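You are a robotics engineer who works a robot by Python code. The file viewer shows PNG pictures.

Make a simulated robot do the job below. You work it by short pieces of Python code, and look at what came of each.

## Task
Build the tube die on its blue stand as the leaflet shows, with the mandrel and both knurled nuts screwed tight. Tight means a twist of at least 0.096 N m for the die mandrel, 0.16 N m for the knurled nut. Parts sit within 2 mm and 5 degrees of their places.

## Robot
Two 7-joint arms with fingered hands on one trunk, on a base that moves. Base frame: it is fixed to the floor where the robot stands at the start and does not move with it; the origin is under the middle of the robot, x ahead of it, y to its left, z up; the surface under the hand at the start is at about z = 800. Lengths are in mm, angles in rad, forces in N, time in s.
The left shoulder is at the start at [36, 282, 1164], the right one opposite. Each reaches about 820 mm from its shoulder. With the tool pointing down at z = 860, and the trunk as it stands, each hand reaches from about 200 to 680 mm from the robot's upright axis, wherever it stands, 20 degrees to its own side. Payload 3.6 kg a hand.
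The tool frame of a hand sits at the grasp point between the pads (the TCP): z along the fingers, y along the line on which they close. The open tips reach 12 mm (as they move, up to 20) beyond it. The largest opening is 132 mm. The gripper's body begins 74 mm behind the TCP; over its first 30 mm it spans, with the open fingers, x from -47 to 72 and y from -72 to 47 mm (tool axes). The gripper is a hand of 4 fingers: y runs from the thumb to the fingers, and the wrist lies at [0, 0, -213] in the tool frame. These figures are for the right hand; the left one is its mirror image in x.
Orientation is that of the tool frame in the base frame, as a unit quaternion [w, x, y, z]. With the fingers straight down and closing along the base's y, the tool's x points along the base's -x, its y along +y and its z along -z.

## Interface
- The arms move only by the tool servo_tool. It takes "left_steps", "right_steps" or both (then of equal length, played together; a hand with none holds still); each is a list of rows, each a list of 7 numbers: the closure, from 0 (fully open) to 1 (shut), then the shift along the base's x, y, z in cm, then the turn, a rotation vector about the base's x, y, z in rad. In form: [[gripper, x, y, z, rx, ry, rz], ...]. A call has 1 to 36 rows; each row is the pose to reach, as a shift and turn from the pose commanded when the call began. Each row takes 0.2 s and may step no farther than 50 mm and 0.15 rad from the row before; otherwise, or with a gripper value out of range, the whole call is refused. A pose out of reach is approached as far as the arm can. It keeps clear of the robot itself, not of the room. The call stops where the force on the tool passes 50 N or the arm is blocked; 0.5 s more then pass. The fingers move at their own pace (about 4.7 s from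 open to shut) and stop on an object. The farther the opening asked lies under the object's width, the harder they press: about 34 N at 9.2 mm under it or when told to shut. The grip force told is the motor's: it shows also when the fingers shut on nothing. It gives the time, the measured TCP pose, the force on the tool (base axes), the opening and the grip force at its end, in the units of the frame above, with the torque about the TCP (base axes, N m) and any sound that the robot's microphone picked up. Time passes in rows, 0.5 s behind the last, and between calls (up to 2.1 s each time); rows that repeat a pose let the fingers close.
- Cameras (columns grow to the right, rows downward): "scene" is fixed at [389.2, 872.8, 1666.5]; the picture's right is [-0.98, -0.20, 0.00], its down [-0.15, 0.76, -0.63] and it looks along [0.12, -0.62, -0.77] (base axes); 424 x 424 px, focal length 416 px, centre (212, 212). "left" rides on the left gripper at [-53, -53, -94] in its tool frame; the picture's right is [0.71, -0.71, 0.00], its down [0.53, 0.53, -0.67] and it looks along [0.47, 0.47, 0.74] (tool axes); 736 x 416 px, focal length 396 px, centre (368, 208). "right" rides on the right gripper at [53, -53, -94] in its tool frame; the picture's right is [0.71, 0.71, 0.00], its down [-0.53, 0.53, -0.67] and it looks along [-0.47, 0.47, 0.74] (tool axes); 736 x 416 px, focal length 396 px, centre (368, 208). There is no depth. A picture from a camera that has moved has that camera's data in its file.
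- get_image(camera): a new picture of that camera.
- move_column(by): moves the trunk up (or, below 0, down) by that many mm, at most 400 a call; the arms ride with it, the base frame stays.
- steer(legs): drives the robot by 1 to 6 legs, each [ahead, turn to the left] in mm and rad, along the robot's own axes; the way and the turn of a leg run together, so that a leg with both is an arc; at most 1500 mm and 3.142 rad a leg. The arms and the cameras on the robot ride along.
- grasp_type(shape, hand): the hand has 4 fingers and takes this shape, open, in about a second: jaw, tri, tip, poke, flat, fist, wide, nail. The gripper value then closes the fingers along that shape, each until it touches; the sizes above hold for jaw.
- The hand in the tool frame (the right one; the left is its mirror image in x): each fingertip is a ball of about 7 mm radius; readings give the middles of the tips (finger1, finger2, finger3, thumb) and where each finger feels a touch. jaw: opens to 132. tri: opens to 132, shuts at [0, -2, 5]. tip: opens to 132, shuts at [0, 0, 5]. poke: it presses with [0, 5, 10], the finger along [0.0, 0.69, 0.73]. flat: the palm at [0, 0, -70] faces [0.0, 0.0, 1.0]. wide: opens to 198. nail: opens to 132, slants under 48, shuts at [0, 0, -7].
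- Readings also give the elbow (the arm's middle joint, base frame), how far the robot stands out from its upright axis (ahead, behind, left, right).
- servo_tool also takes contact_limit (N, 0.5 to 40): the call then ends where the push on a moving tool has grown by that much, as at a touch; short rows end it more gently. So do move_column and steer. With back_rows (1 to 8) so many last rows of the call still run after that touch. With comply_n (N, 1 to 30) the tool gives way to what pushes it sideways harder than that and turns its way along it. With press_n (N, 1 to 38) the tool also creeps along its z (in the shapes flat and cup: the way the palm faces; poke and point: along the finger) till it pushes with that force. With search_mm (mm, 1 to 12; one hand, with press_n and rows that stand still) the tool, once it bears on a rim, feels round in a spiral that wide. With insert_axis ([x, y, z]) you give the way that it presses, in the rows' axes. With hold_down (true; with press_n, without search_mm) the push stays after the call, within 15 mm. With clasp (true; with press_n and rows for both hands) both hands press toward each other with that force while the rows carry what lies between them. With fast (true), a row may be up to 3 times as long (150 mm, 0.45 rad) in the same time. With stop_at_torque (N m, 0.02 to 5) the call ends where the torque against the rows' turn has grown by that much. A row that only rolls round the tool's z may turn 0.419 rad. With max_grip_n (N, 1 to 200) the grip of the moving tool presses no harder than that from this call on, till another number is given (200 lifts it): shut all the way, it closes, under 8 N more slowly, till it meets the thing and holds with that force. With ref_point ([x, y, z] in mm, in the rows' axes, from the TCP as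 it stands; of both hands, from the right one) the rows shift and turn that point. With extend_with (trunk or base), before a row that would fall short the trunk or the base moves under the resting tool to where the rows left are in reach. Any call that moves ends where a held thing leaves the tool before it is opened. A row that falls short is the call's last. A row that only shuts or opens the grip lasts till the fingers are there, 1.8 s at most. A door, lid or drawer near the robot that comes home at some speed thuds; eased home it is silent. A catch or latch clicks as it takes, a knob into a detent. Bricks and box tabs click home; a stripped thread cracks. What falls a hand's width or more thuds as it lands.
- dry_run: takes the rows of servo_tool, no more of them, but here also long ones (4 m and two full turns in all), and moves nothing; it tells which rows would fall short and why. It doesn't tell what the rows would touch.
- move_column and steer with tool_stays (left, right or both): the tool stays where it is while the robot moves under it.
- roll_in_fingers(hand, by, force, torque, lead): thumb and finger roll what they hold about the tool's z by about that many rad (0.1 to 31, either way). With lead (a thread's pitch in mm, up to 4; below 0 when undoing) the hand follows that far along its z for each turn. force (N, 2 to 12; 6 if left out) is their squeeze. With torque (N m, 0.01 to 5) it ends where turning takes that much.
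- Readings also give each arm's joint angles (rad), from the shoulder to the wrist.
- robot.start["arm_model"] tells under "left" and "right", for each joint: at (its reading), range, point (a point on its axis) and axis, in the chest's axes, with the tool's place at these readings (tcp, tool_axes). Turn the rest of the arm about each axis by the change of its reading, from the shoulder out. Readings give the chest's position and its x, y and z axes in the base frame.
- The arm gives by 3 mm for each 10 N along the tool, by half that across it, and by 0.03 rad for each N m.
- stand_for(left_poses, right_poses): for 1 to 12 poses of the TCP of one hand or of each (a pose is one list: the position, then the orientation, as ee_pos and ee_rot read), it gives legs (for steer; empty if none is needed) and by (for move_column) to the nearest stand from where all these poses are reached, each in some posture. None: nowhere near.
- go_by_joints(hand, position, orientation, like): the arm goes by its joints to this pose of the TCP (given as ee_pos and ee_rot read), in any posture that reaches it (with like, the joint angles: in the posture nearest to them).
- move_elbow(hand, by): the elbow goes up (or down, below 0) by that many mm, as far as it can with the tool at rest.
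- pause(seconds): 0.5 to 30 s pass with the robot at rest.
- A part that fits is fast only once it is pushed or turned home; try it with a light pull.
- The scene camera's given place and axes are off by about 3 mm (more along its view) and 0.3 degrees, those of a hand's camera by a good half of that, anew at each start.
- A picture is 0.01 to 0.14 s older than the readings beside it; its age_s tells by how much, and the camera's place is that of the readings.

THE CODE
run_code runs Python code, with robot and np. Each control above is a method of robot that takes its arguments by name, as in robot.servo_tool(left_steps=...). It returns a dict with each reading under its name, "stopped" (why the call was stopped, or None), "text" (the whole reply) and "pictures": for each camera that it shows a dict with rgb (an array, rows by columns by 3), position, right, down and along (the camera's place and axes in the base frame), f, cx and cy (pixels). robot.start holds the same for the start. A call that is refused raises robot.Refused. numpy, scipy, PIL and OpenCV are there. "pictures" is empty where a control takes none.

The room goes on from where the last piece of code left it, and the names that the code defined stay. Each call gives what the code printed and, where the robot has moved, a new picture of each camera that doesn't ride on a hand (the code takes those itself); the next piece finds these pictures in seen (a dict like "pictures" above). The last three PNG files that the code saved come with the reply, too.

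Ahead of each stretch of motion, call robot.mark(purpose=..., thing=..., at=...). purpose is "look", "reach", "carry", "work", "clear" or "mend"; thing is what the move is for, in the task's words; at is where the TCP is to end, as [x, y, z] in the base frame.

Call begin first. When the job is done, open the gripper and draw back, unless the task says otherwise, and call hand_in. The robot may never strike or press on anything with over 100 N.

Request:
begin()

```text
The code runs in /workdir/runs/start0.
clock: 0.0
left_ee_pos: [345.6, 465.0, 1081.2]
left_ee_rot: [0.0, 0.0, 1.0, 0.001]
left_ft_force: [-0.2, 0.8, 0.7]
left_wrist_torque: [0.03, 0.01, 0.0]
left_opening: 131.8
left_grasp_force: 0.0
left_shape: jaw
left_fingertips: [[-73.3, 0.4, 4.6], [-0.1, 73.1, 4.9], [72.7, 0.2, 5.0], [0.1, -72.8, 4.3]]
left_joint angles: [0.585, 1.73, -0.232, 1.963, -1.281, 1.78, -1.037]
left_elbow: [88.0, 584.6, 1228.2]
right_ee_pos: [290.0, 16.4, 1130.0]
right_ee_rot: [0.0, 0.0, 1.0, 0.001]
right_ft_force: [0.0, 0.6, -0.1]
right_wrist_torque: [-0.01, 0.02, -0.02]
right_opening: 131.9
right_grasp_force: 0.0
right_shape: jaw
right_fingertips: [[71.9, 0.4, 5.6], [-0.5, 71.2, 4.6], [-72.1, 0.4, 5.5], [0.4, -73.5, 4.7]]
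right_joint angles: [1.923, 0.476, -1.093, 1.838, 1.981, -1.676, 0.257]
right_elbow: [336.0, -263.9, 1302.2]
trunk travel left (down, up): [-437.0, 239.0]
robot x, y, heading: [-0.7, 2.3, 0.001]
stands out: [426.0, 251.0, 653.0, 349.0]
chest position: [5.8, 0.9, 1158.8]
chest axes: [[0.9997, -0.0001, -0.0254], [0.0, 1.0, -0.0001], [0.0254, 0.0001, 0.9997]]
at 0 s; pictures: scene
```

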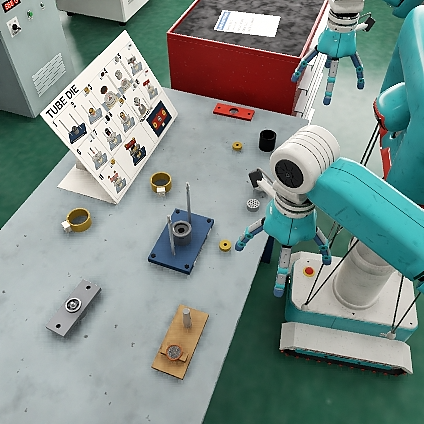

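```python
from PIL import Image
import cv2, pickle
print(robot.start.keys())
print(robot.start['arm_model'])
P={}
for c in ['scene','left','right']:
    r=robot.get_image(camera=c)
    p=r['pictures'][c]; P[c]=p
    print(c,{k:v for k,v in p.items() if k!='rgb'})
    im=Image.fromarray(p['rgb']); s=3 if c=='scene' else 2
    im.resize((im.width*s,im.height*s),Image.LANCZOS).save(c+'0.png')
```

```text
dict_keys(['stopped', 'text', 'clock', 'left_ee_pos', 'left_ee_rot', 'left_ft_force', 'left_wrist_torque', 'left_opening', 'left_grasp_force', 'left_shape', 'left_fingertips', 'left_joint angles', 'left_elbow', 'right_ee_pos', 'right_ee_rot', 'right_ft_force', 'right_wrist_torque', 'right_opening', 'right_grasp_force', 'right_shape', 'right_fingertips', 'right_joint angles', 'right_elbow', 'trunk travel left (down, up)', 'robot x, y, heading', 'stands out', 'chest position', 'chest axes', 'pictures', 'arm_model'])
{'left': {'at': [0.58521, 1.73032, -0.2323, 1.96297, -1.28072, 1.78041, -1.03638], 'range': [[-1.15192, 2.96706], [-0.40143, 2.56563], [-2.56563, 2.56563], [0.03491, 2.51327], [-2.86234, 2.86234], [-2.00713, 2.00713], [-3.00197, 3.00197]], 'point': [[19.1, 214.5, 1.5], [30.2, 281.5, 4.7], [37.5, 373.3, 21.7], [81.6, 583.5, 70.7], [171.2, 562.6, 100.3], [335.0, 465.0, 145.2], [336.4, 465.0, 90.2]], 'axis': [[0.0002, -0.9553, -0.2956], [0.8332, -0.1633, 0.5283], [-0.0772, -0.9804, -0.1812], [0.3411, 0.1448, -0.9288], [-0.8362, 0.4981, -0.2294], [0.509, 0.8607, 0.0132], [-0.0255, -0.0002, 0.9997]], 'slides': [False, False, False, False, False, False, False], 'tcp': [340.4, 465.1, -67.6], 'tool_axes': [[-0.9997, -0.0001, -0.0255], [-0.0001, 1.0, 0.0002], [0.0255, 0.0002, -0.9997]]}, 'right': {'at': [1.92353, 0.4763, -1.09293, 1.83748, 1.98043, -1.67569, 0.25674], 'range':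 [[-1.15192, 2.96706], [-0.40143, 2.56563], [-2.56563, 2.56563], [0.03491, 2.51327], [-2.86234, 2.86234], [-2.00713, 2.00713], [-3.00197, 3.00197]], 'point': [[19.1, -214.7, 1.5], [38.0, -274.7, 27.3], [124.4, -281.0, 62.6], [325.8, -267.1, 151.1], [328.1, -172.8, 172.4], [278.0, 15.5, 191.7], [279.4, 15.5, 136.7]], 'axis': [[-0.0002, -0.9554, 0.2955], [0.3461, -0.2773, -0.8963], [0.9236, -0.0671, 0.3774], [-0.3831, -0.1946, 0.903], [-0.2557, 0.9617, 0.0988], [0.9667, 0.2546, 0.024], [0.0248, 0.0004, -0.9997]], 'slides': [False, False, False, False, False, False, False], 'tcp': [283.3, 15.6, -21.1], 'tool_axes': [[-0.9997, -0.0008, -0.0248], [-0.0008, 1.0, 0.0003], [0.0248, 0.0004, -0.9997]]}}
scene {'position': array([ 389.2,  872.8, 1666.5]), 'right': array([-0.9807, -0.1955,  0.    ]), 'down': array([-0.1514,  0.7595, -0.6326]), 'along': array([ 0.1237, -0.6204, -0.7745]), 'f': 415.5, 'cx': 212.0, 'cy': 212.0, 'age_s': 0.11}
left {'position': array([ 398.3,  412.5, 1176.5]), 'right': array([-0.7073, -0.7069,  0.001 ]), 'down': array([-0.525 ,  0.5263,  0.6688]), 'along': array([-0.4733,  0.4725, -0.7435]), 'f': 396.4, 'cx': 368.0, 'cy': 208.0, 'age_s': 0.038}
right {'position': array([ 235.4,  -39.3, 1223.9]), 'right': array([-0.7076,  0.7066,  0.0023]), 'down': array([0.527 , 0.5255, 0.6678]), 'along': array([ 0.4707,  0.4737, -0.7443]), 'f': 396.4, 'cx': 368.0, 'cy': 208.0, 'age_s': 0.028}
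at 0 s; pictures: scene0.png, left0.png, right0.png
```

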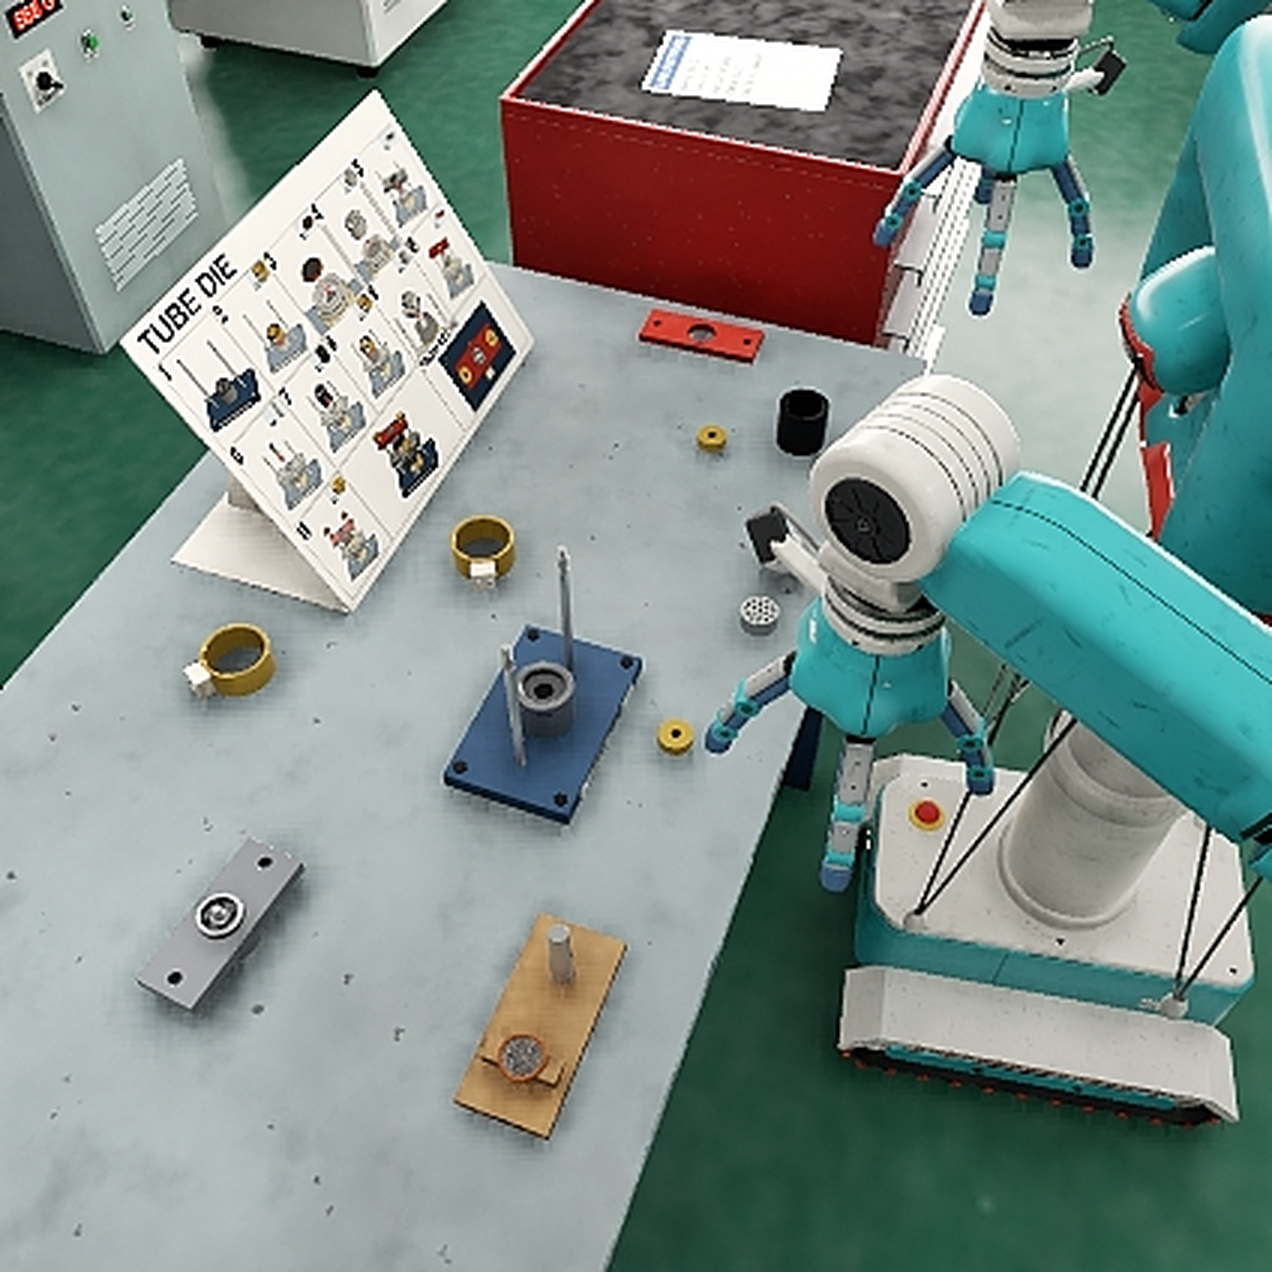

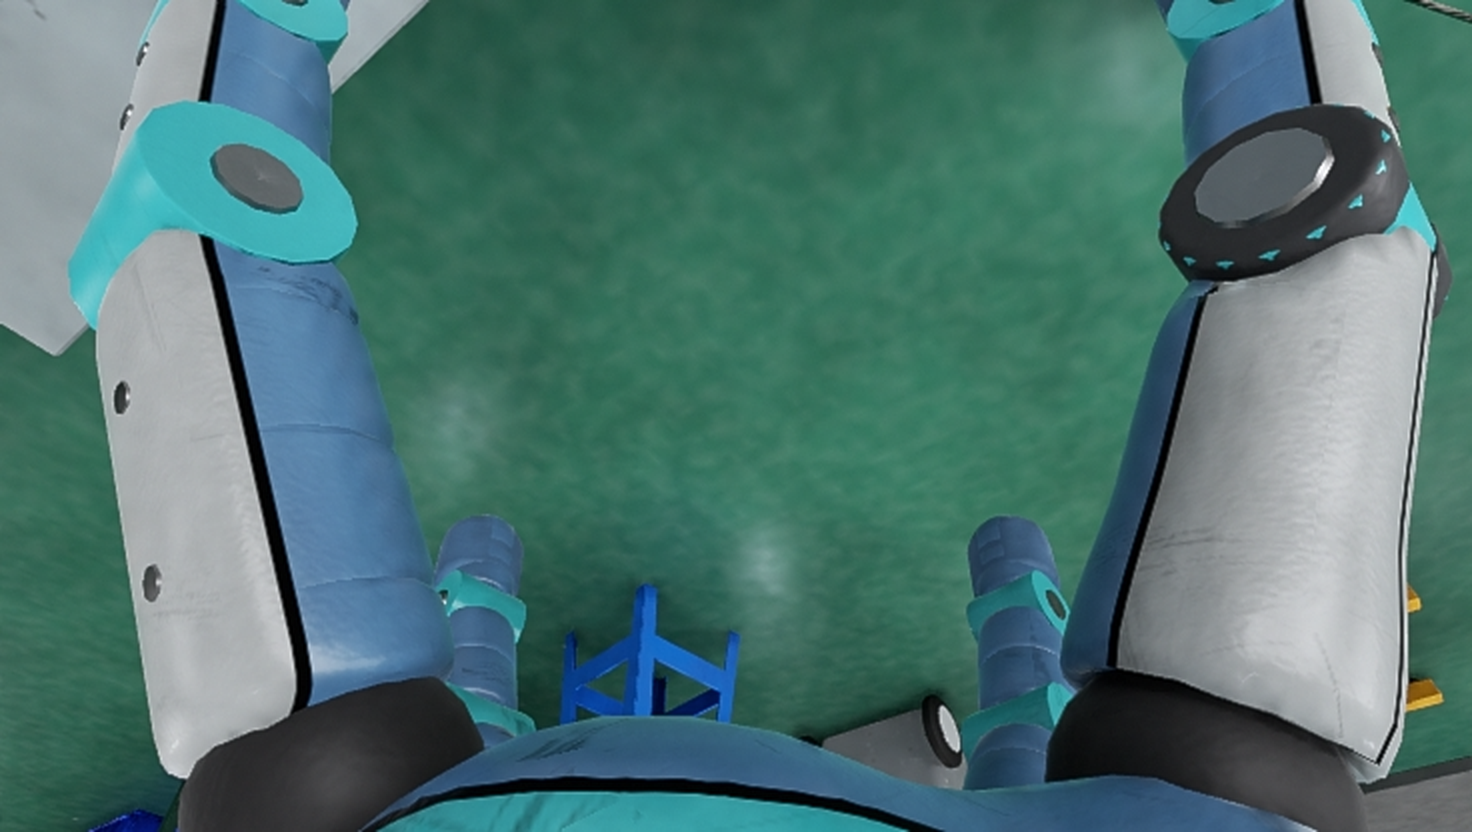

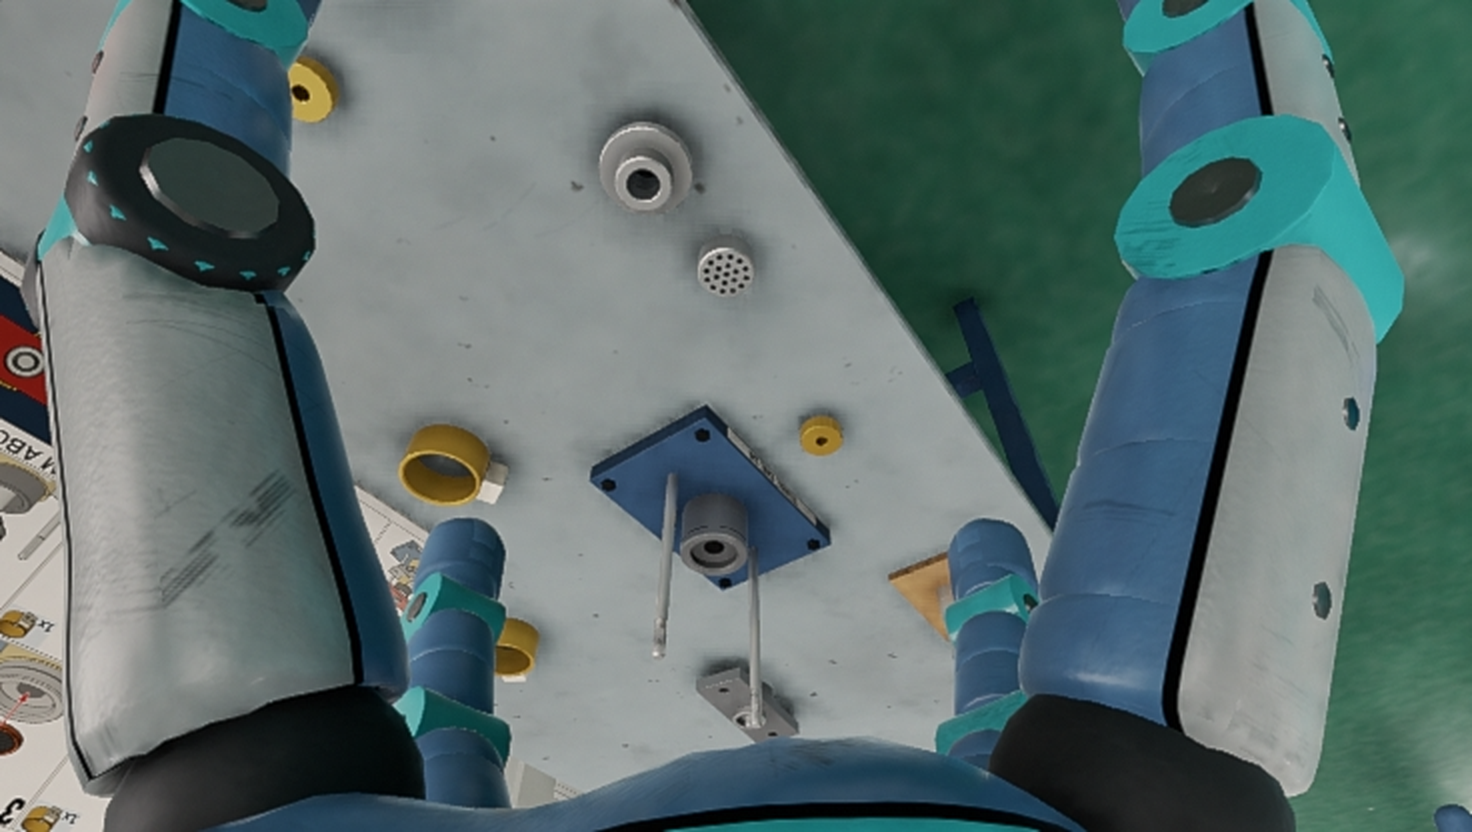

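```python
from scipy.spatial.transform import Rotation as Rot
np.set_printoptions(precision=3,suppress=True,linewidth=160)
def ray(p,u,v):
    d=p['along']+p['right']*(u-p['cx'])/p['f']+p['down']*(v-p['cy'])/p['f']
    return d/np.linalg.norm(d)
def hit(p,u,v,z=800):
    d=ray(p,u,v); return p['position']+d*(z-p['position'][2])/d[2]
def proj(p,X):
    X=np.asarray(X,float)-p['position']
    z=X@p['along']
    return np.stack([p['cx']+p['f']*(X@p['right'])/z,p['cy']+p['f']*(X@p['down'])/z],-1)
def tri(obs):
    A=np.zeros((3,3));b=np.zeros(3)
    for p,u,v in obs:
        d=ray(p,u,v);M=np.eye(3)-np.outer(d,d);A+=M;b+=M@p['position']
    X=np.linalg.solve(A,b)
    return X,[np.round(proj(p,X)-[u,v],1) for p,u,v in obs]
def crop(p,box,s,name,rot=0):
    im=Image.fromarray(p['rgb'] if isinstance(p,dict) else p).crop(box)
    im=im.resize((int(im.width*s),int(im.height*s)),Image.BICUBIC)
    if rot: im=im.rotate(rot,expand=True)
    im.save(name)
def grab(c,n=4):
    ps=[robot.get_image(camera=c)['pictures'][c] for i in range(n)]
    p=dict(ps[-1]); p['rgb']=np.mean([q['rgb'].astype(float) for q in ps],0).round().astype(np.uint8)
    for k in ['position','right','down','along']: p[k]=np.mean([q[k] for q in ps],0)
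    return p
S0=grab('scene',6); R0=grab('right',6)
print(np.abs(S0['rgb'].astype(float)-P['scene']['rgb']).mean(), R0['position'],P['right']['position'])
pts={'stand boss':((545,685),(714,549)),'rod1 top':((562,547),(658,655)),'rod2 top':((505,648),(757,724)),'nutA':((675,733),(821,440)),'nutB':((711,435),(301,93)),'perf':((759,610),(725,272)),'ring1':((483,540),(442,477)),'bolt1':((628,662),(702,435)),'bolt2':((533,635),(608,485)),'bolt3':((560,799),(813,545)),'bolt4':((460,767),(725,583))}
for k,(a,b) in pts.items():
    print(k,*tri([(S0,a[0]/3,a[1]/3),(R0,b[0]/2,b[1]/2)]))
for k,a in {'leafBL':(352,612),'leafBR':(535,345),'red':(702,335),'black':(802,440),'ring2':(238,670),'plate':(220,930),'mandrel':(563,975),'screen':(522,1070),'edge':(607,1270),'edge2':(925,360)}.items():
    print(k,hit(S0,a[0]/3,a[1]/3))
src=np.float32([[122,343],[374,89],[535,345],[352,612]])/3-0.5
H=cv2.getPerspectiveTransform(src,np.float32([[0,0],[1400,0],[1400,1000],[0,1000]]))
Image.fromarray(cv2.warpPerspective(S0['rgb'],H,(1400,1000),flags=cv2.INTER_CUBIC)).save('leaf.png')
crop(S0,(30,260,230,400),7,'c1.png')
crop(R0,(180,40,500,380),4,'c2.png',180)
```

```text
0.6087334608994898 [ 235.4  -39.3 1223.9] [ 235.4  -39.3 1223.9]
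stand boss [581.744 283.469 847.567] [array([0.5, 0.4]), array([-0.9,  0.6])]
rod1 top [574.65  232.71  961.435] [array([0.3, 0.3]), array([-0.7,  0.5])]
rod2 top [592.043 338.122 961.402] [array([0.2, 0.3]), array([-0.5,  0.3])]
nutA [472.046 283.755 810.153] [array([0.6, 0.4]), array([-1. ,  0.6])]
nutB [502.199 -92.674 804.897] [array([0.3, 0.4]), array([-1.3,  0.6])]
perf [421.282 136.474 810.192] [array([0.6, 0.4]), array([-1.4,  0.8])]
ring1 [687.743 107.936 818.577] [array([0. , 0.1]), array([-0.2,  0.1])]
bolt1 [526.408 218.558 811.94 ] [array([0.1, 0.1]), array([-0.3,  0.1])]
bolt2 [615.302 204.49  810.94 ] [array([0.1, 0.1]), array([-0.2,  0.1])]
bolt3 [551.422 366.424 813.302] [array([0.2, 0.2]), array([-0.4,  0.2])]
bolt4 [638.88  352.197 812.625] [array([0.1, 0.1]), array([-0.2,  0.1])]
leafBL [787.095 201.623 800.   ]
leafBR [ 718.909 -208.038  800.   ]
red [ 540.18  -261.855  800.   ]
black [ 410.898 -110.293  800.   ]
ring2 [862.751 284.819 800.   ]
plate [778.765 520.068 800.   ]
mandrel [517.323 504.432 800.   ]
screen [529.161 578.308 800.   ]
edge [444.142 691.358 800.   ]
edge2 [ 293.388 -266.128  800.   ]
at 0 s; pictures: leaf.png, c1.png, c2.png
```

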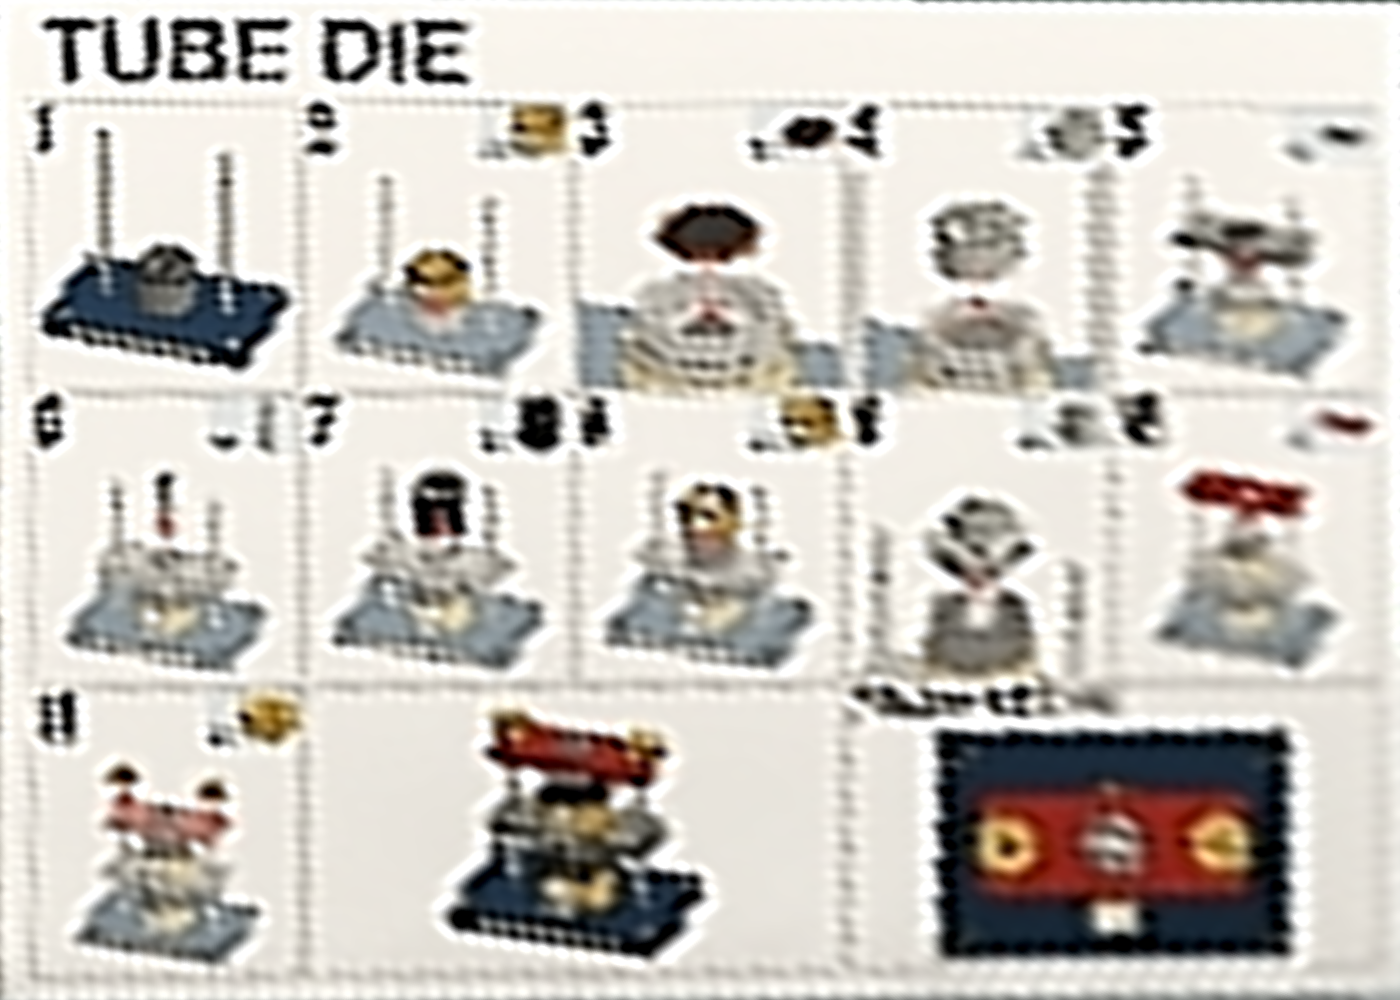

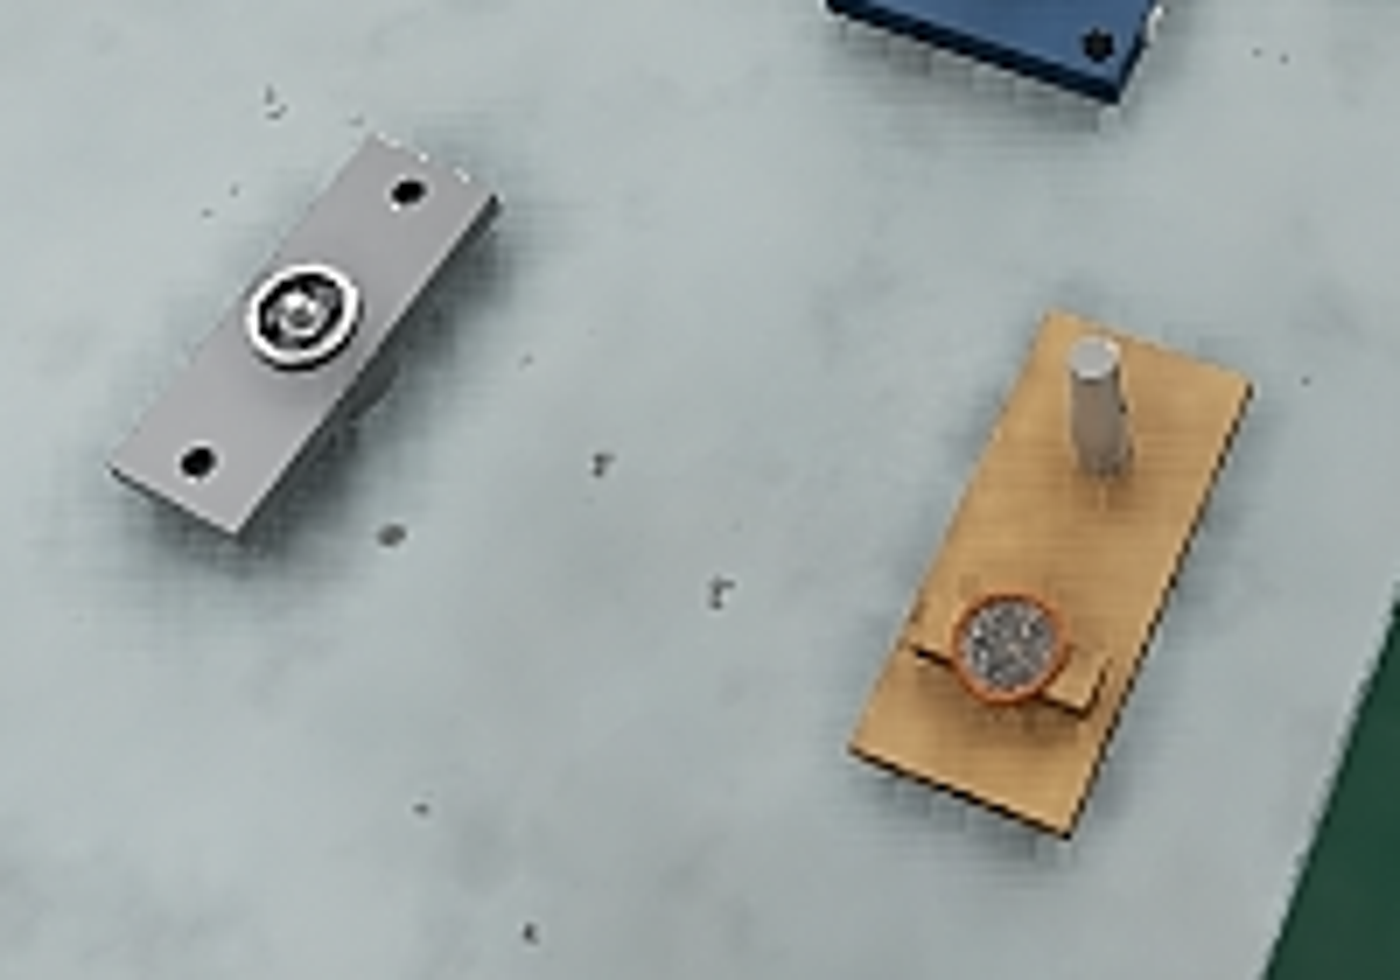

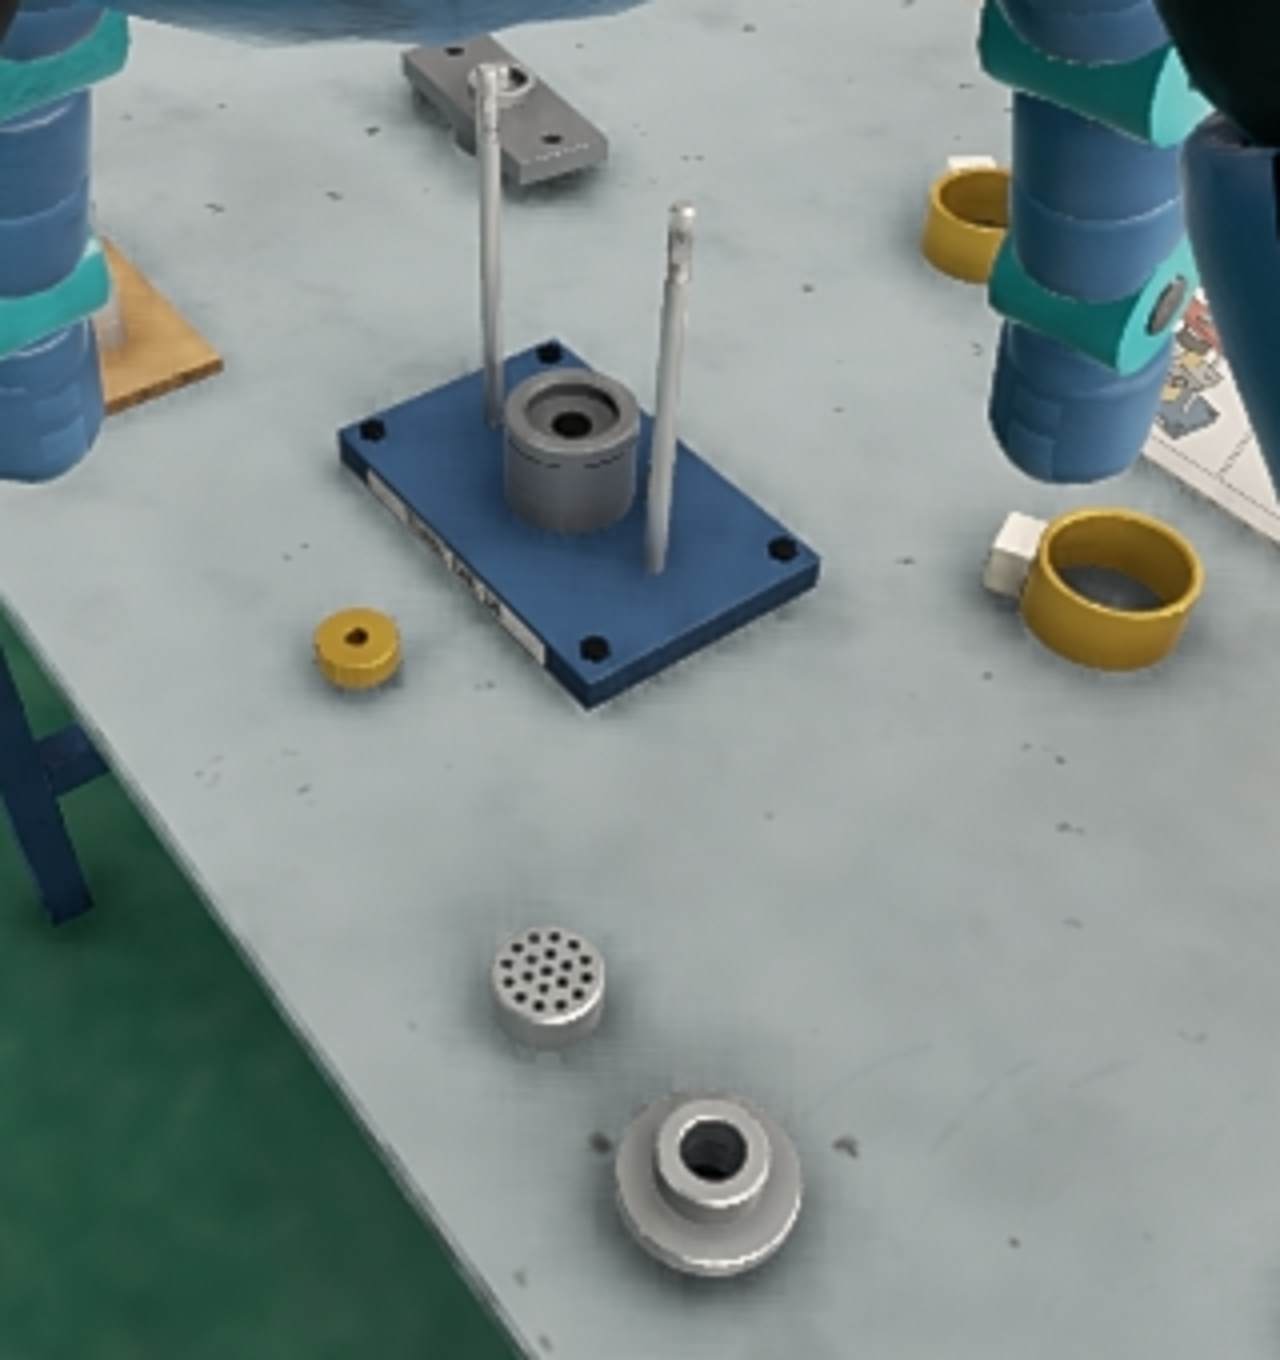

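```python
print('leg',hit(S0,800/3,788/3,0),hit(R0,965/2,300/2,0))
for a in [(840,1045),(1235,1120),(880,1075),(1190,1125)]: print('track',hit(S0,a[0]/3,a[1]/3,40))
for z in (150,250,300):
  print(z,[hit(S0,a[0]/3,a[1]/3,z).round() for a in [(880,760),(862,920),(1245,995),(1075,865)]])
print('edge R',hit(R0,685/2,0),hit(R0,1055/2,530/2))
print('edge S',hit(S0,607/3,1270/3),hit(S0,800/3,720/3),hit(S0,925/3,360/3))
crop(S0,(130,160,290,290),8,'c1.png')
crop(S0,(200,90,310,170),12,'c2.png')
crop(S0,(50,160,190,245),10,'c3.png')
def Rtool(yaw):
    return Rot.from_euler('z',yaw,degrees=True)*Rot.from_quat([0,1,0,0])
def q_of(R):
    x,y,z,w=R.as_quat(); return [w,x,y,z]
def R_of(q): return Rot.from_quat([q[1],q[2],q[3],q[0]])
def pose(p,yaw): return [float(v) for v in list(p)+q_of(Rtool(yaw))]
L=[pose([855,295,815],90),pose([770,528,825],25),pose([517,504,850],-100),pose([529,578,825],-100),pose([582,283,850],35),pose([582,283,1020],35)]
Rr=[pose([688,108,815],-115),pose([582,283,825],-54),pose([582,283,1020],-54),pose([421,136,810],-54),pose([411,-110,830],-54),pose([540,-262,805],0),pose([502,-92,805],-54)]
print(robot.stand_for(left_poses=L,right_poses=Rr))
print(robot.stand_for(left_poses=L))
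print(robot.stand_for(right_poses=Rr))
```

```text
leg [ 342.645 -210.31     0.   ] [510.629 834.842   0.   ]
track [245.977 205.039  40.   ]
track [-258.698  204.039   40.   ]
track [190.895 234.813  40.   ]
track [-201.748  221.769   40.   ]
150 [array([ 238., -183.,  150.]), array([243.,  76., 150.]), array([-243.,   85.,  150.]), array([-36., -63., 150.])]
250 [array([ 248., -114.,  250.]), array([253., 128., 250.]), array([-202.,  137.,  250.]), array([ -8.,  -1., 250.])]
300 [array([253., -79., 300.]), array([257., 155., 300.]), array([-181.,  163.,  300.]), array([  6.,  29., 300.])]
edge R [328.202  19.745 800.   ] [406.808 506.548 800.   ]
edge S [444.142 691.358 800.   ] [372.73  241.915 800.   ] [ 293.388 -266.128  800.   ]
{'stopped': None, 'text': 'legs: None\nby: None', 'legs': None, 'by': None, 'pictures': {}}
{'stopped': None, 'text': 'legs: [[0.0, 0.321], [237.2, 0.0], [0.0, -0.583]]\nby: -100.0', 'legs': [[0.0, 0.321], [237.2, 0.0], [0.0, -0.583]], 'by': -100.0, 'pictures': {}}
{'stopped': None, 'text': 'legs: [[0.0, 0.927], [375.0, 0.0], [0.0, -0.927]]\nby: 0.0', 'legs': [[0.0, 0.927], [375.0, 0.0], [0.0, -0.927]], 'by': 0.0, 'pictures': {}}
at 0 s; pictures: scene, c1.png, c2.png, c3.png
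```

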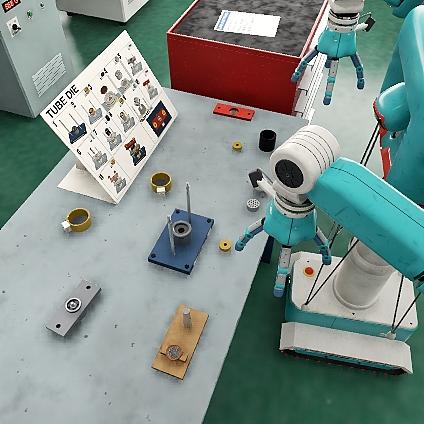

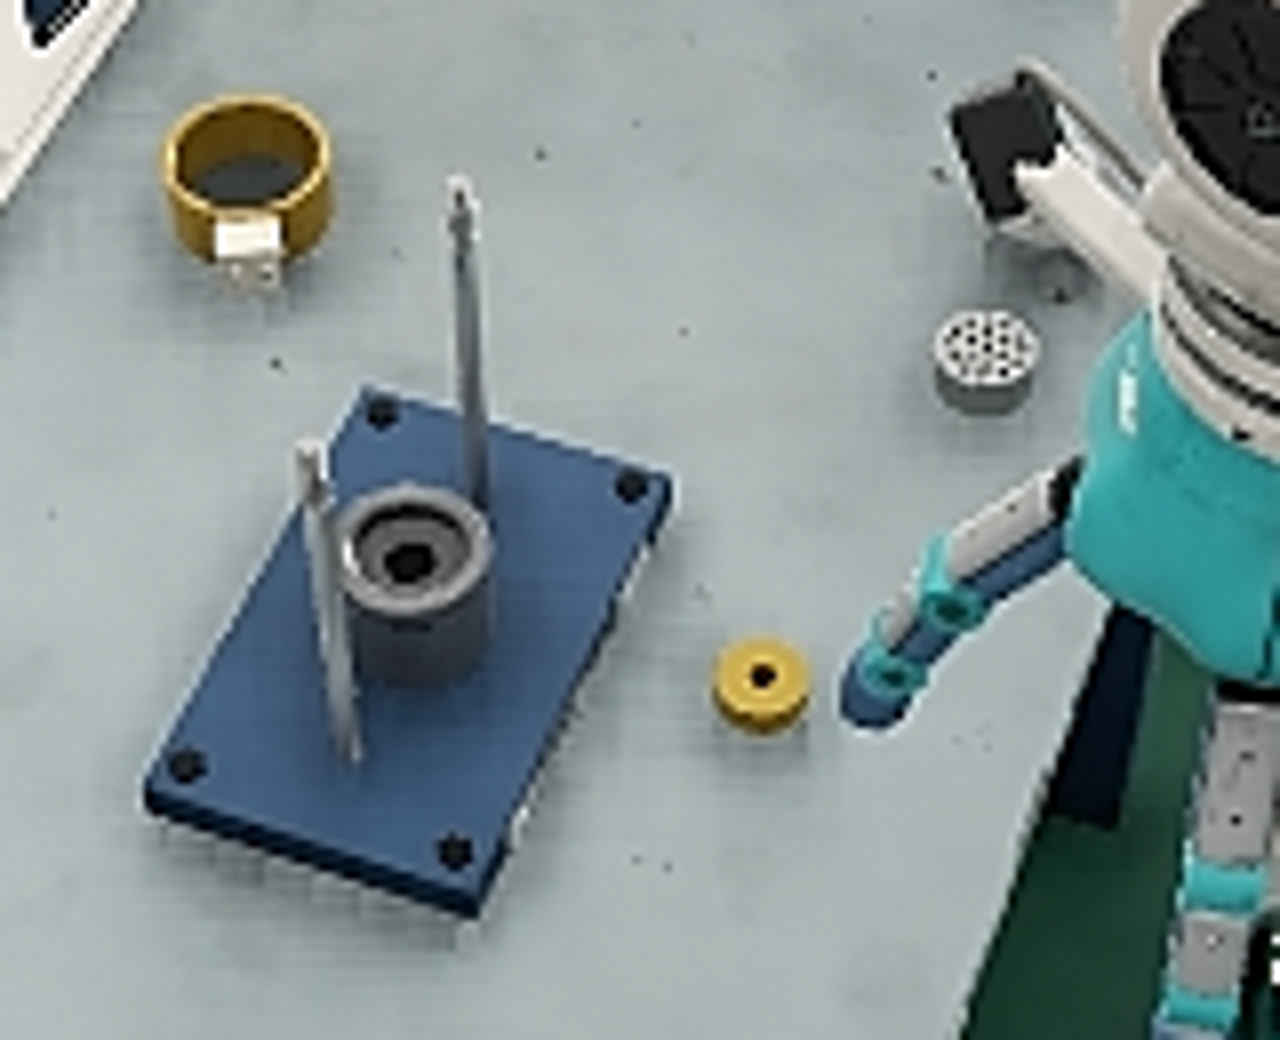

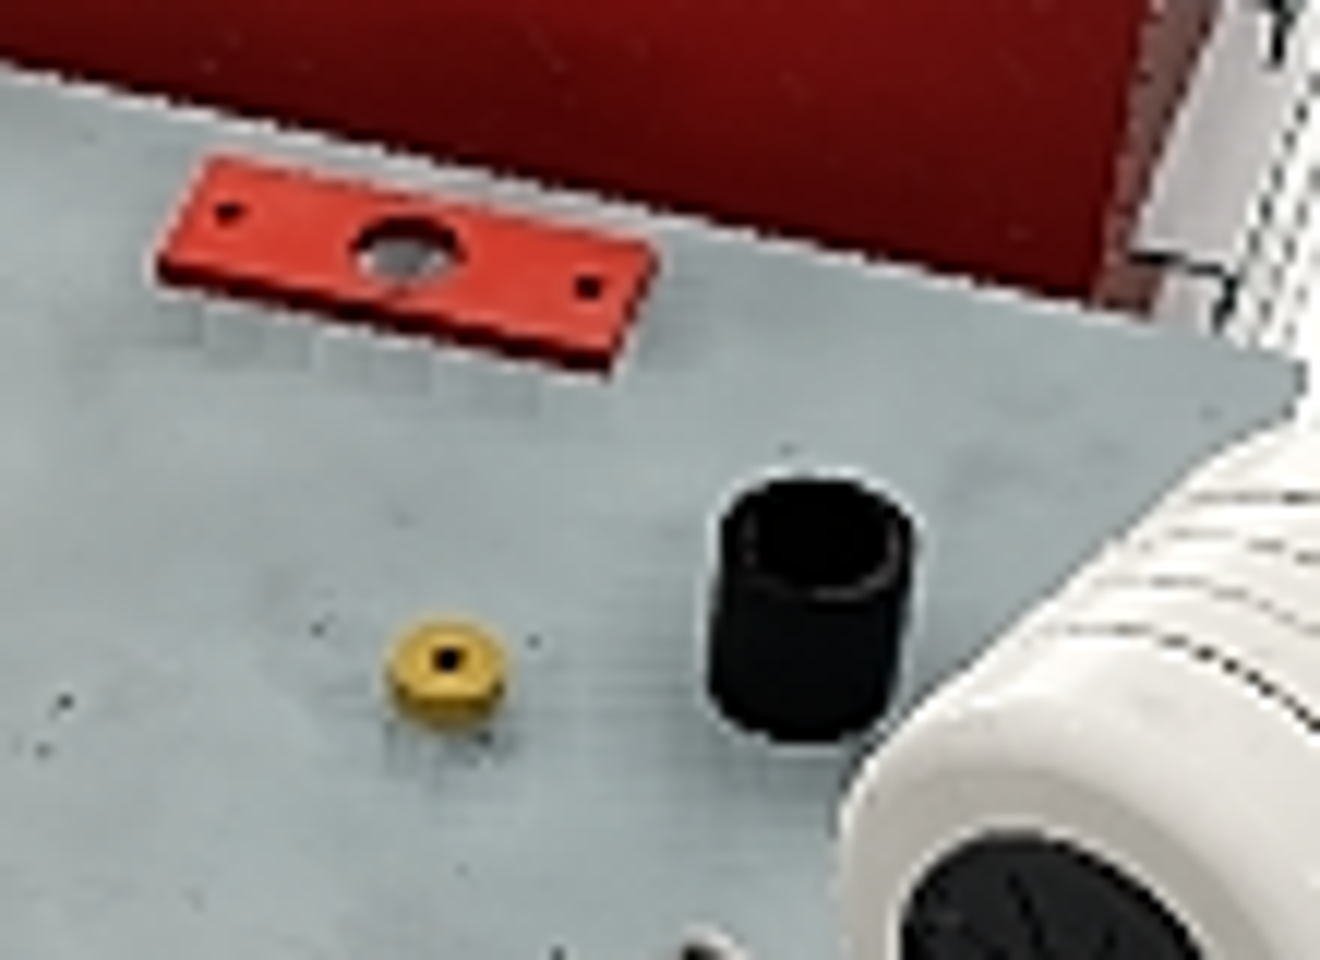

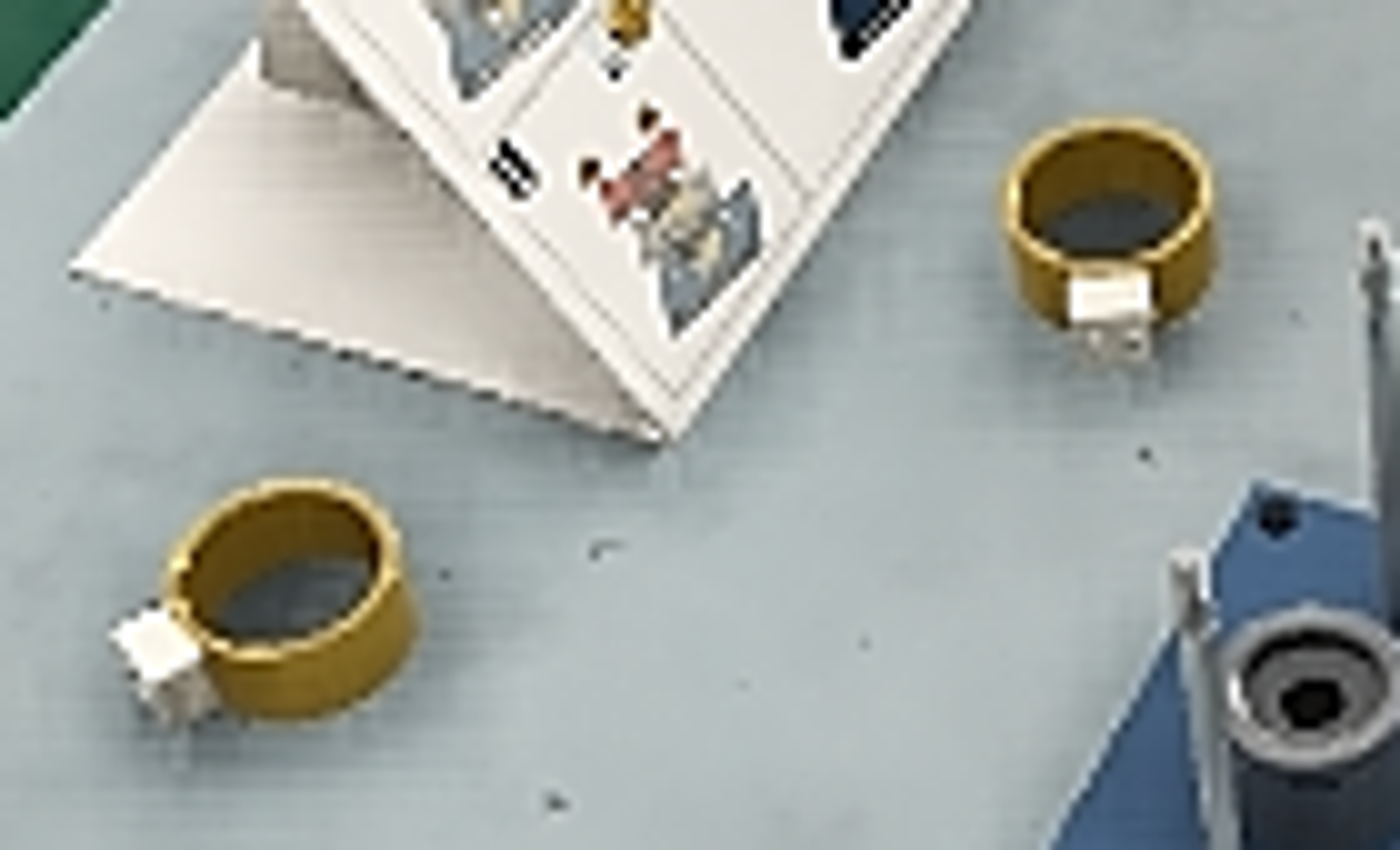

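```python
from scipy.optimize import least_squares
AM=robot.start['arm_model']
def fk(h,q,pts=False):
    m=AM[h];R=np.eye(3);t=np.zeros(3);PP=[];AX=[]
    for i in range(7):
        p=np.array(m['point'][i]);a=np.array(m['axis'][i]);a=a/np.linalg.norm(a)
        PP.append(R@p+t);AX.append(R@a)
        th=q[i]-m['at'][i];K=np.array([[0,-a[2],a[1]],[a[2],0,-a[0]],[-a[1],a[0],0]])
        Ri=np.eye(3)+np.sin(th)*K+(1-np.cos(th))*K@K
        t=t+R@(p-Ri@p);R=R@Ri
    T=np.array(m['tool_axes']).T
    if pts: return R@np.array(m['tcp'])+t,R@T,np.array(PP),np.array(AX)
    return R@np.array(m['tcp'])+t,R@T
CA=np.array(robot.start['chest axes']).T;CP=np.array(robot.start['chest position'])
for h in ['left','right']:
    p,R=fk(h,robot.start[h+'_joint angles']);print(CA@p+CP,(CA@R).round(3))
def ik(h,p,R,base,q0,dz=0,it=80):
    B=Rot.from_euler('z',base[2]).as_matrix()
    C=B@CA;c=B@CP+[base[0],base[1],dz]
    pc=C.T@(np.array(p)-c);Rc=C.T@R.as_matrix()
    rg=np.array(AM[h]['range']);mid=rg.mean(1);half=(rg[:,1]-rg[:,0])/2
    q=np.array(q0,float)
    for k in range(it):
        x,Rx,PP,AX=fk(h,q,True)
        e=np.r_[(pc-x)/300,Rot.from_matrix(Rc@Rx.T).as_rotvec()]
        J=np.vstack([np.cross(AX,x-PP).T/300,AX.T])
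        Ji=J.T@np.linalg.inv(J@J.T+1e-3*np.eye(6))
        dq=Ji@e
        if k<it-15: dq+=(np.eye(7)-Ji@J)@(-0.3*((q-mid)/half)**7)
        n=np.abs(dq).max()
        if n>0.2:dq*=0.2/n
        q=np.clip(q+dq,rg[:,0]+.02,rg[:,1]-.02)
    x,Rx,PP,AX=fk(h,q,True)
    return q,np.linalg.norm(pc-x),np.linalg.norm(Rot.from_matrix(Rc@Rx.T).as_rotvec()),C@PP[3]+c
r1=hit(S0,50+1110/10,160+197/10,822);t1=hit(S0,50+1111/10,160+297/10,820)
r2=hit(S0,50+283/10,160+570/10,822);t2=hit(S0,50+157/10,160+645/10,820)
print(r1,np.degrees(np.arctan2(*(t1-r1)[1::-1])),r2,np.degrees(np.arctan2(*(t2-r2)[1::-1])))
print('red',hit(S0,200+229/12,90+211/12,806),hit(S0,200+588/12,90+288/12,806))
print('grey',hit(S0,30+408/7,260+191/7,825),hit(S0,30+198/7,260+461/7,825))
print('grey hole',tri([(S0,30+408/7,260+191/7),(R0,500-552/4,380-139/4)]),tri([(S0,30+198/7,260+461/7),(R0,500-454/4,380-50/4)]))
def test(base,dz,tasks):
    for h,lst in tasks.items():
        q=robot.start[h+'_joint angles']
        for n,p,y in lst:
            q,e,er,el=ik(h,p,Rtool(y),base,q,dz)
            print(h,n,y,q.round(2),round(e,1),round(er,3),el.round())
tasks={'right':[('ring1',[688,108,815],-120),('st',[582,283,825],-54),('stH',[582,283,1020],-54),('perf',[421,136,810],-54),('black',[411,-110,830],-54),('red',[540,-255,805],-100),('nut',[502,-92,805],-54),('ring2',[855,295,815],-100)],
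'left':[('screen',[529,578,825],35),('st',[582,283,850],35),('stH',[582,283,1020],35),('plate',[770,528,825],25),('ring2',[855,295,815],-10),('ring2',[855,295,815],-100),('st',[582,283,850],-144),('stH',[582,283,1020],-144),('plate',[770,528,825],-150),('screen',[529,578,825],-144)]}
test([180,200,-0.16],0,tasks)
```

```text
[ 344.51   465.889 1082.482] [[-1.     0.001  0.001]
 [ 0.001  1.    -0.   ]
 [-0.001 -0.    -1.   ]]
[ 288.207   16.331 1130.249] [[-1.    -0.001 -0.002]
 [-0.001  1.    -0.001]
 [ 0.002 -0.001 -1.   ]]
[687.082 109.659 822.   ] 105.84893277110966 [861.543 280.707 822.   ] 50.54602131307163
red [ 591.949 -266.002  806.   ] [ 488.391 -251.44   806.   ]
grey [756.673 470.967 825.   ] [784.292 570.989 825.   ]
grey hole (array([758.636, 468.682, 819.822]), [array([0.1, 0.1]), array([-0.2,  0.1])]) (array([786.238, 569.497, 820.804]), [array([0., 0.]), array([-0., -0.])])
right ring1 -120 [ 1.42  0.2  -1.48  0.94  1.52 -1.3   1.39] 0.0 0.0 [ 486.  -84. 1107.]
right st -54 [ 1.54 -0.15 -1.53  0.97  1.53 -1.3   0.63] 0.0 0.0 [ 468.   28. 1115.]
right stH -54 [ 1.95  0.03 -1.43  1.1   1.9  -1.47  0.65] 0.0 0.0 [ 471.   16. 1254.]
right perf -54 [ 1.45  0.34 -1.71  2.07  1.23 -1.25  1.28] 0.0 0.0 [ 486. -128. 1123.]
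right black -54 [ 1.12  1.26 -1.56  2.42  1.13 -1.23  0.69] 0.0 0.0 [ 318. -362. 1151.]
right red -100 [ 1.02  1.28 -1.37  1.75  1.43 -1.14  0.73] 0.0 0.0 [ 304. -368. 1141.]
right nut -54 [ 1.12  1.04 -1.48  2.07  1.23 -1.24  0.52] 0.0 0.0 [ 367. -327. 1119.]
right ring2 -100 [ 1.49 -0.34 -1.34  0.11  1.45 -1.25  0.71] 173.7 0.09 [ 440.   78. 1098.]
left screen 35 [ 0.23  1.58 -0.66  2.23 -1.86  1.19 -0.03] 0.0 0.0 [ 349.  774. 1152.]
left st 35 [ 1.38  0.81 -1.55  1.97 -1.75  1.27  0.67] 0.0 0.0 [ 568.  558. 1153.]
left stH 35 [ 1.84  0.96 -1.57  2.03 -1.27  1.33  0.58] 0.0 0.0 [ 545.  563. 1294.]
left plate 25 [ 1.22  1.08 -1.5   1.24 -1.48  1.17 -0.58] 0.0 0.0 [ 528.  643. 1147.]
left ring2 -10 [ 1.39  0.17 -1.45  0.11 -1.43  1.31 -1.4 ] 24.0 0.013 [ 557.  370. 1098.]
left ring2 -100 [ 1.38  0.29 -1.46  0.37 -1.47  1.28 -2.83] 22.5 0.027 [ 568.  407. 1104.]
left st -144 [ 1.49  0.8  -1.68  1.97 -1.69  1.16 -2.44] 0.0 0.0 [ 572.  547. 1181.]
left stH -144 [ 1.72  0.96 -1.42  2.03 -1.33  1.43 -2.52] 0.0 0.0 [ 552.  569. 1266.]
left plate -150 [ 1.14  1.07 -1.36  1.24 -1.56  1.24 -2.98] 0.2 0.65 [ 523.  647. 1132.]
left screen -144 [ 1.22  1.69 -1.84  2.25 -1.85  0.89 -2.98] 0.0 0.07 [ 392.  752. 1225.]
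at 0 s; pictures: none, as the robot has not moved
```

```python
from PIL import ImageDraw
def overlay(p,box,s,name,curves=(),points=(),rot=0,gain=None):
    rgb=p['rgb']
    if gain: rgb=(255*(rgb/255.)**gain).astype(np.uint8)
    im=Image.fromarray(rgb).crop(box)
    im=im.resize((int(im.width*s),int(im.height*s)),Image.BICUBIC);d=ImageDraw.Draw(im)
    cols=['red','lime','blue','magenta','cyan','orange']
    for i,c in enumerate(curves):
        uv=(proj(p,c)-box[:2])*s
        for u,v in uv: d.ellipse([u-1,v-1,u+1,v+1],fill=cols[i%6])
    for i,c in enumerate(points):
        u,v=(proj(p,c)-box[:2])*s
        d.line([u-6,v,u+6,v],fill=cols[i%6]);d.line([u,v-6,u,v+6],fill=cols[i%6])
    if rot: im=im.rotate(rot,expand=True)
    im.save(name)
def circ(c,r,n=60):
    t=np.linspace(0,2*np.pi,n,endpoint=False)
    return np.array(c,float)+np.c_[r*np.cos(t),r*np.sin(t),0*t]
overlay(S0,(290,0,424,330),4,'c1.png',[circ([0,0,800],100),circ([0,0,800],150),circ([0,0,1000],100),circ([0,0,260],85)],[[0,0,800],[36,-282,1164],[0,0,1164]])
```

```text
at 0 s; pictures: c1.png
```

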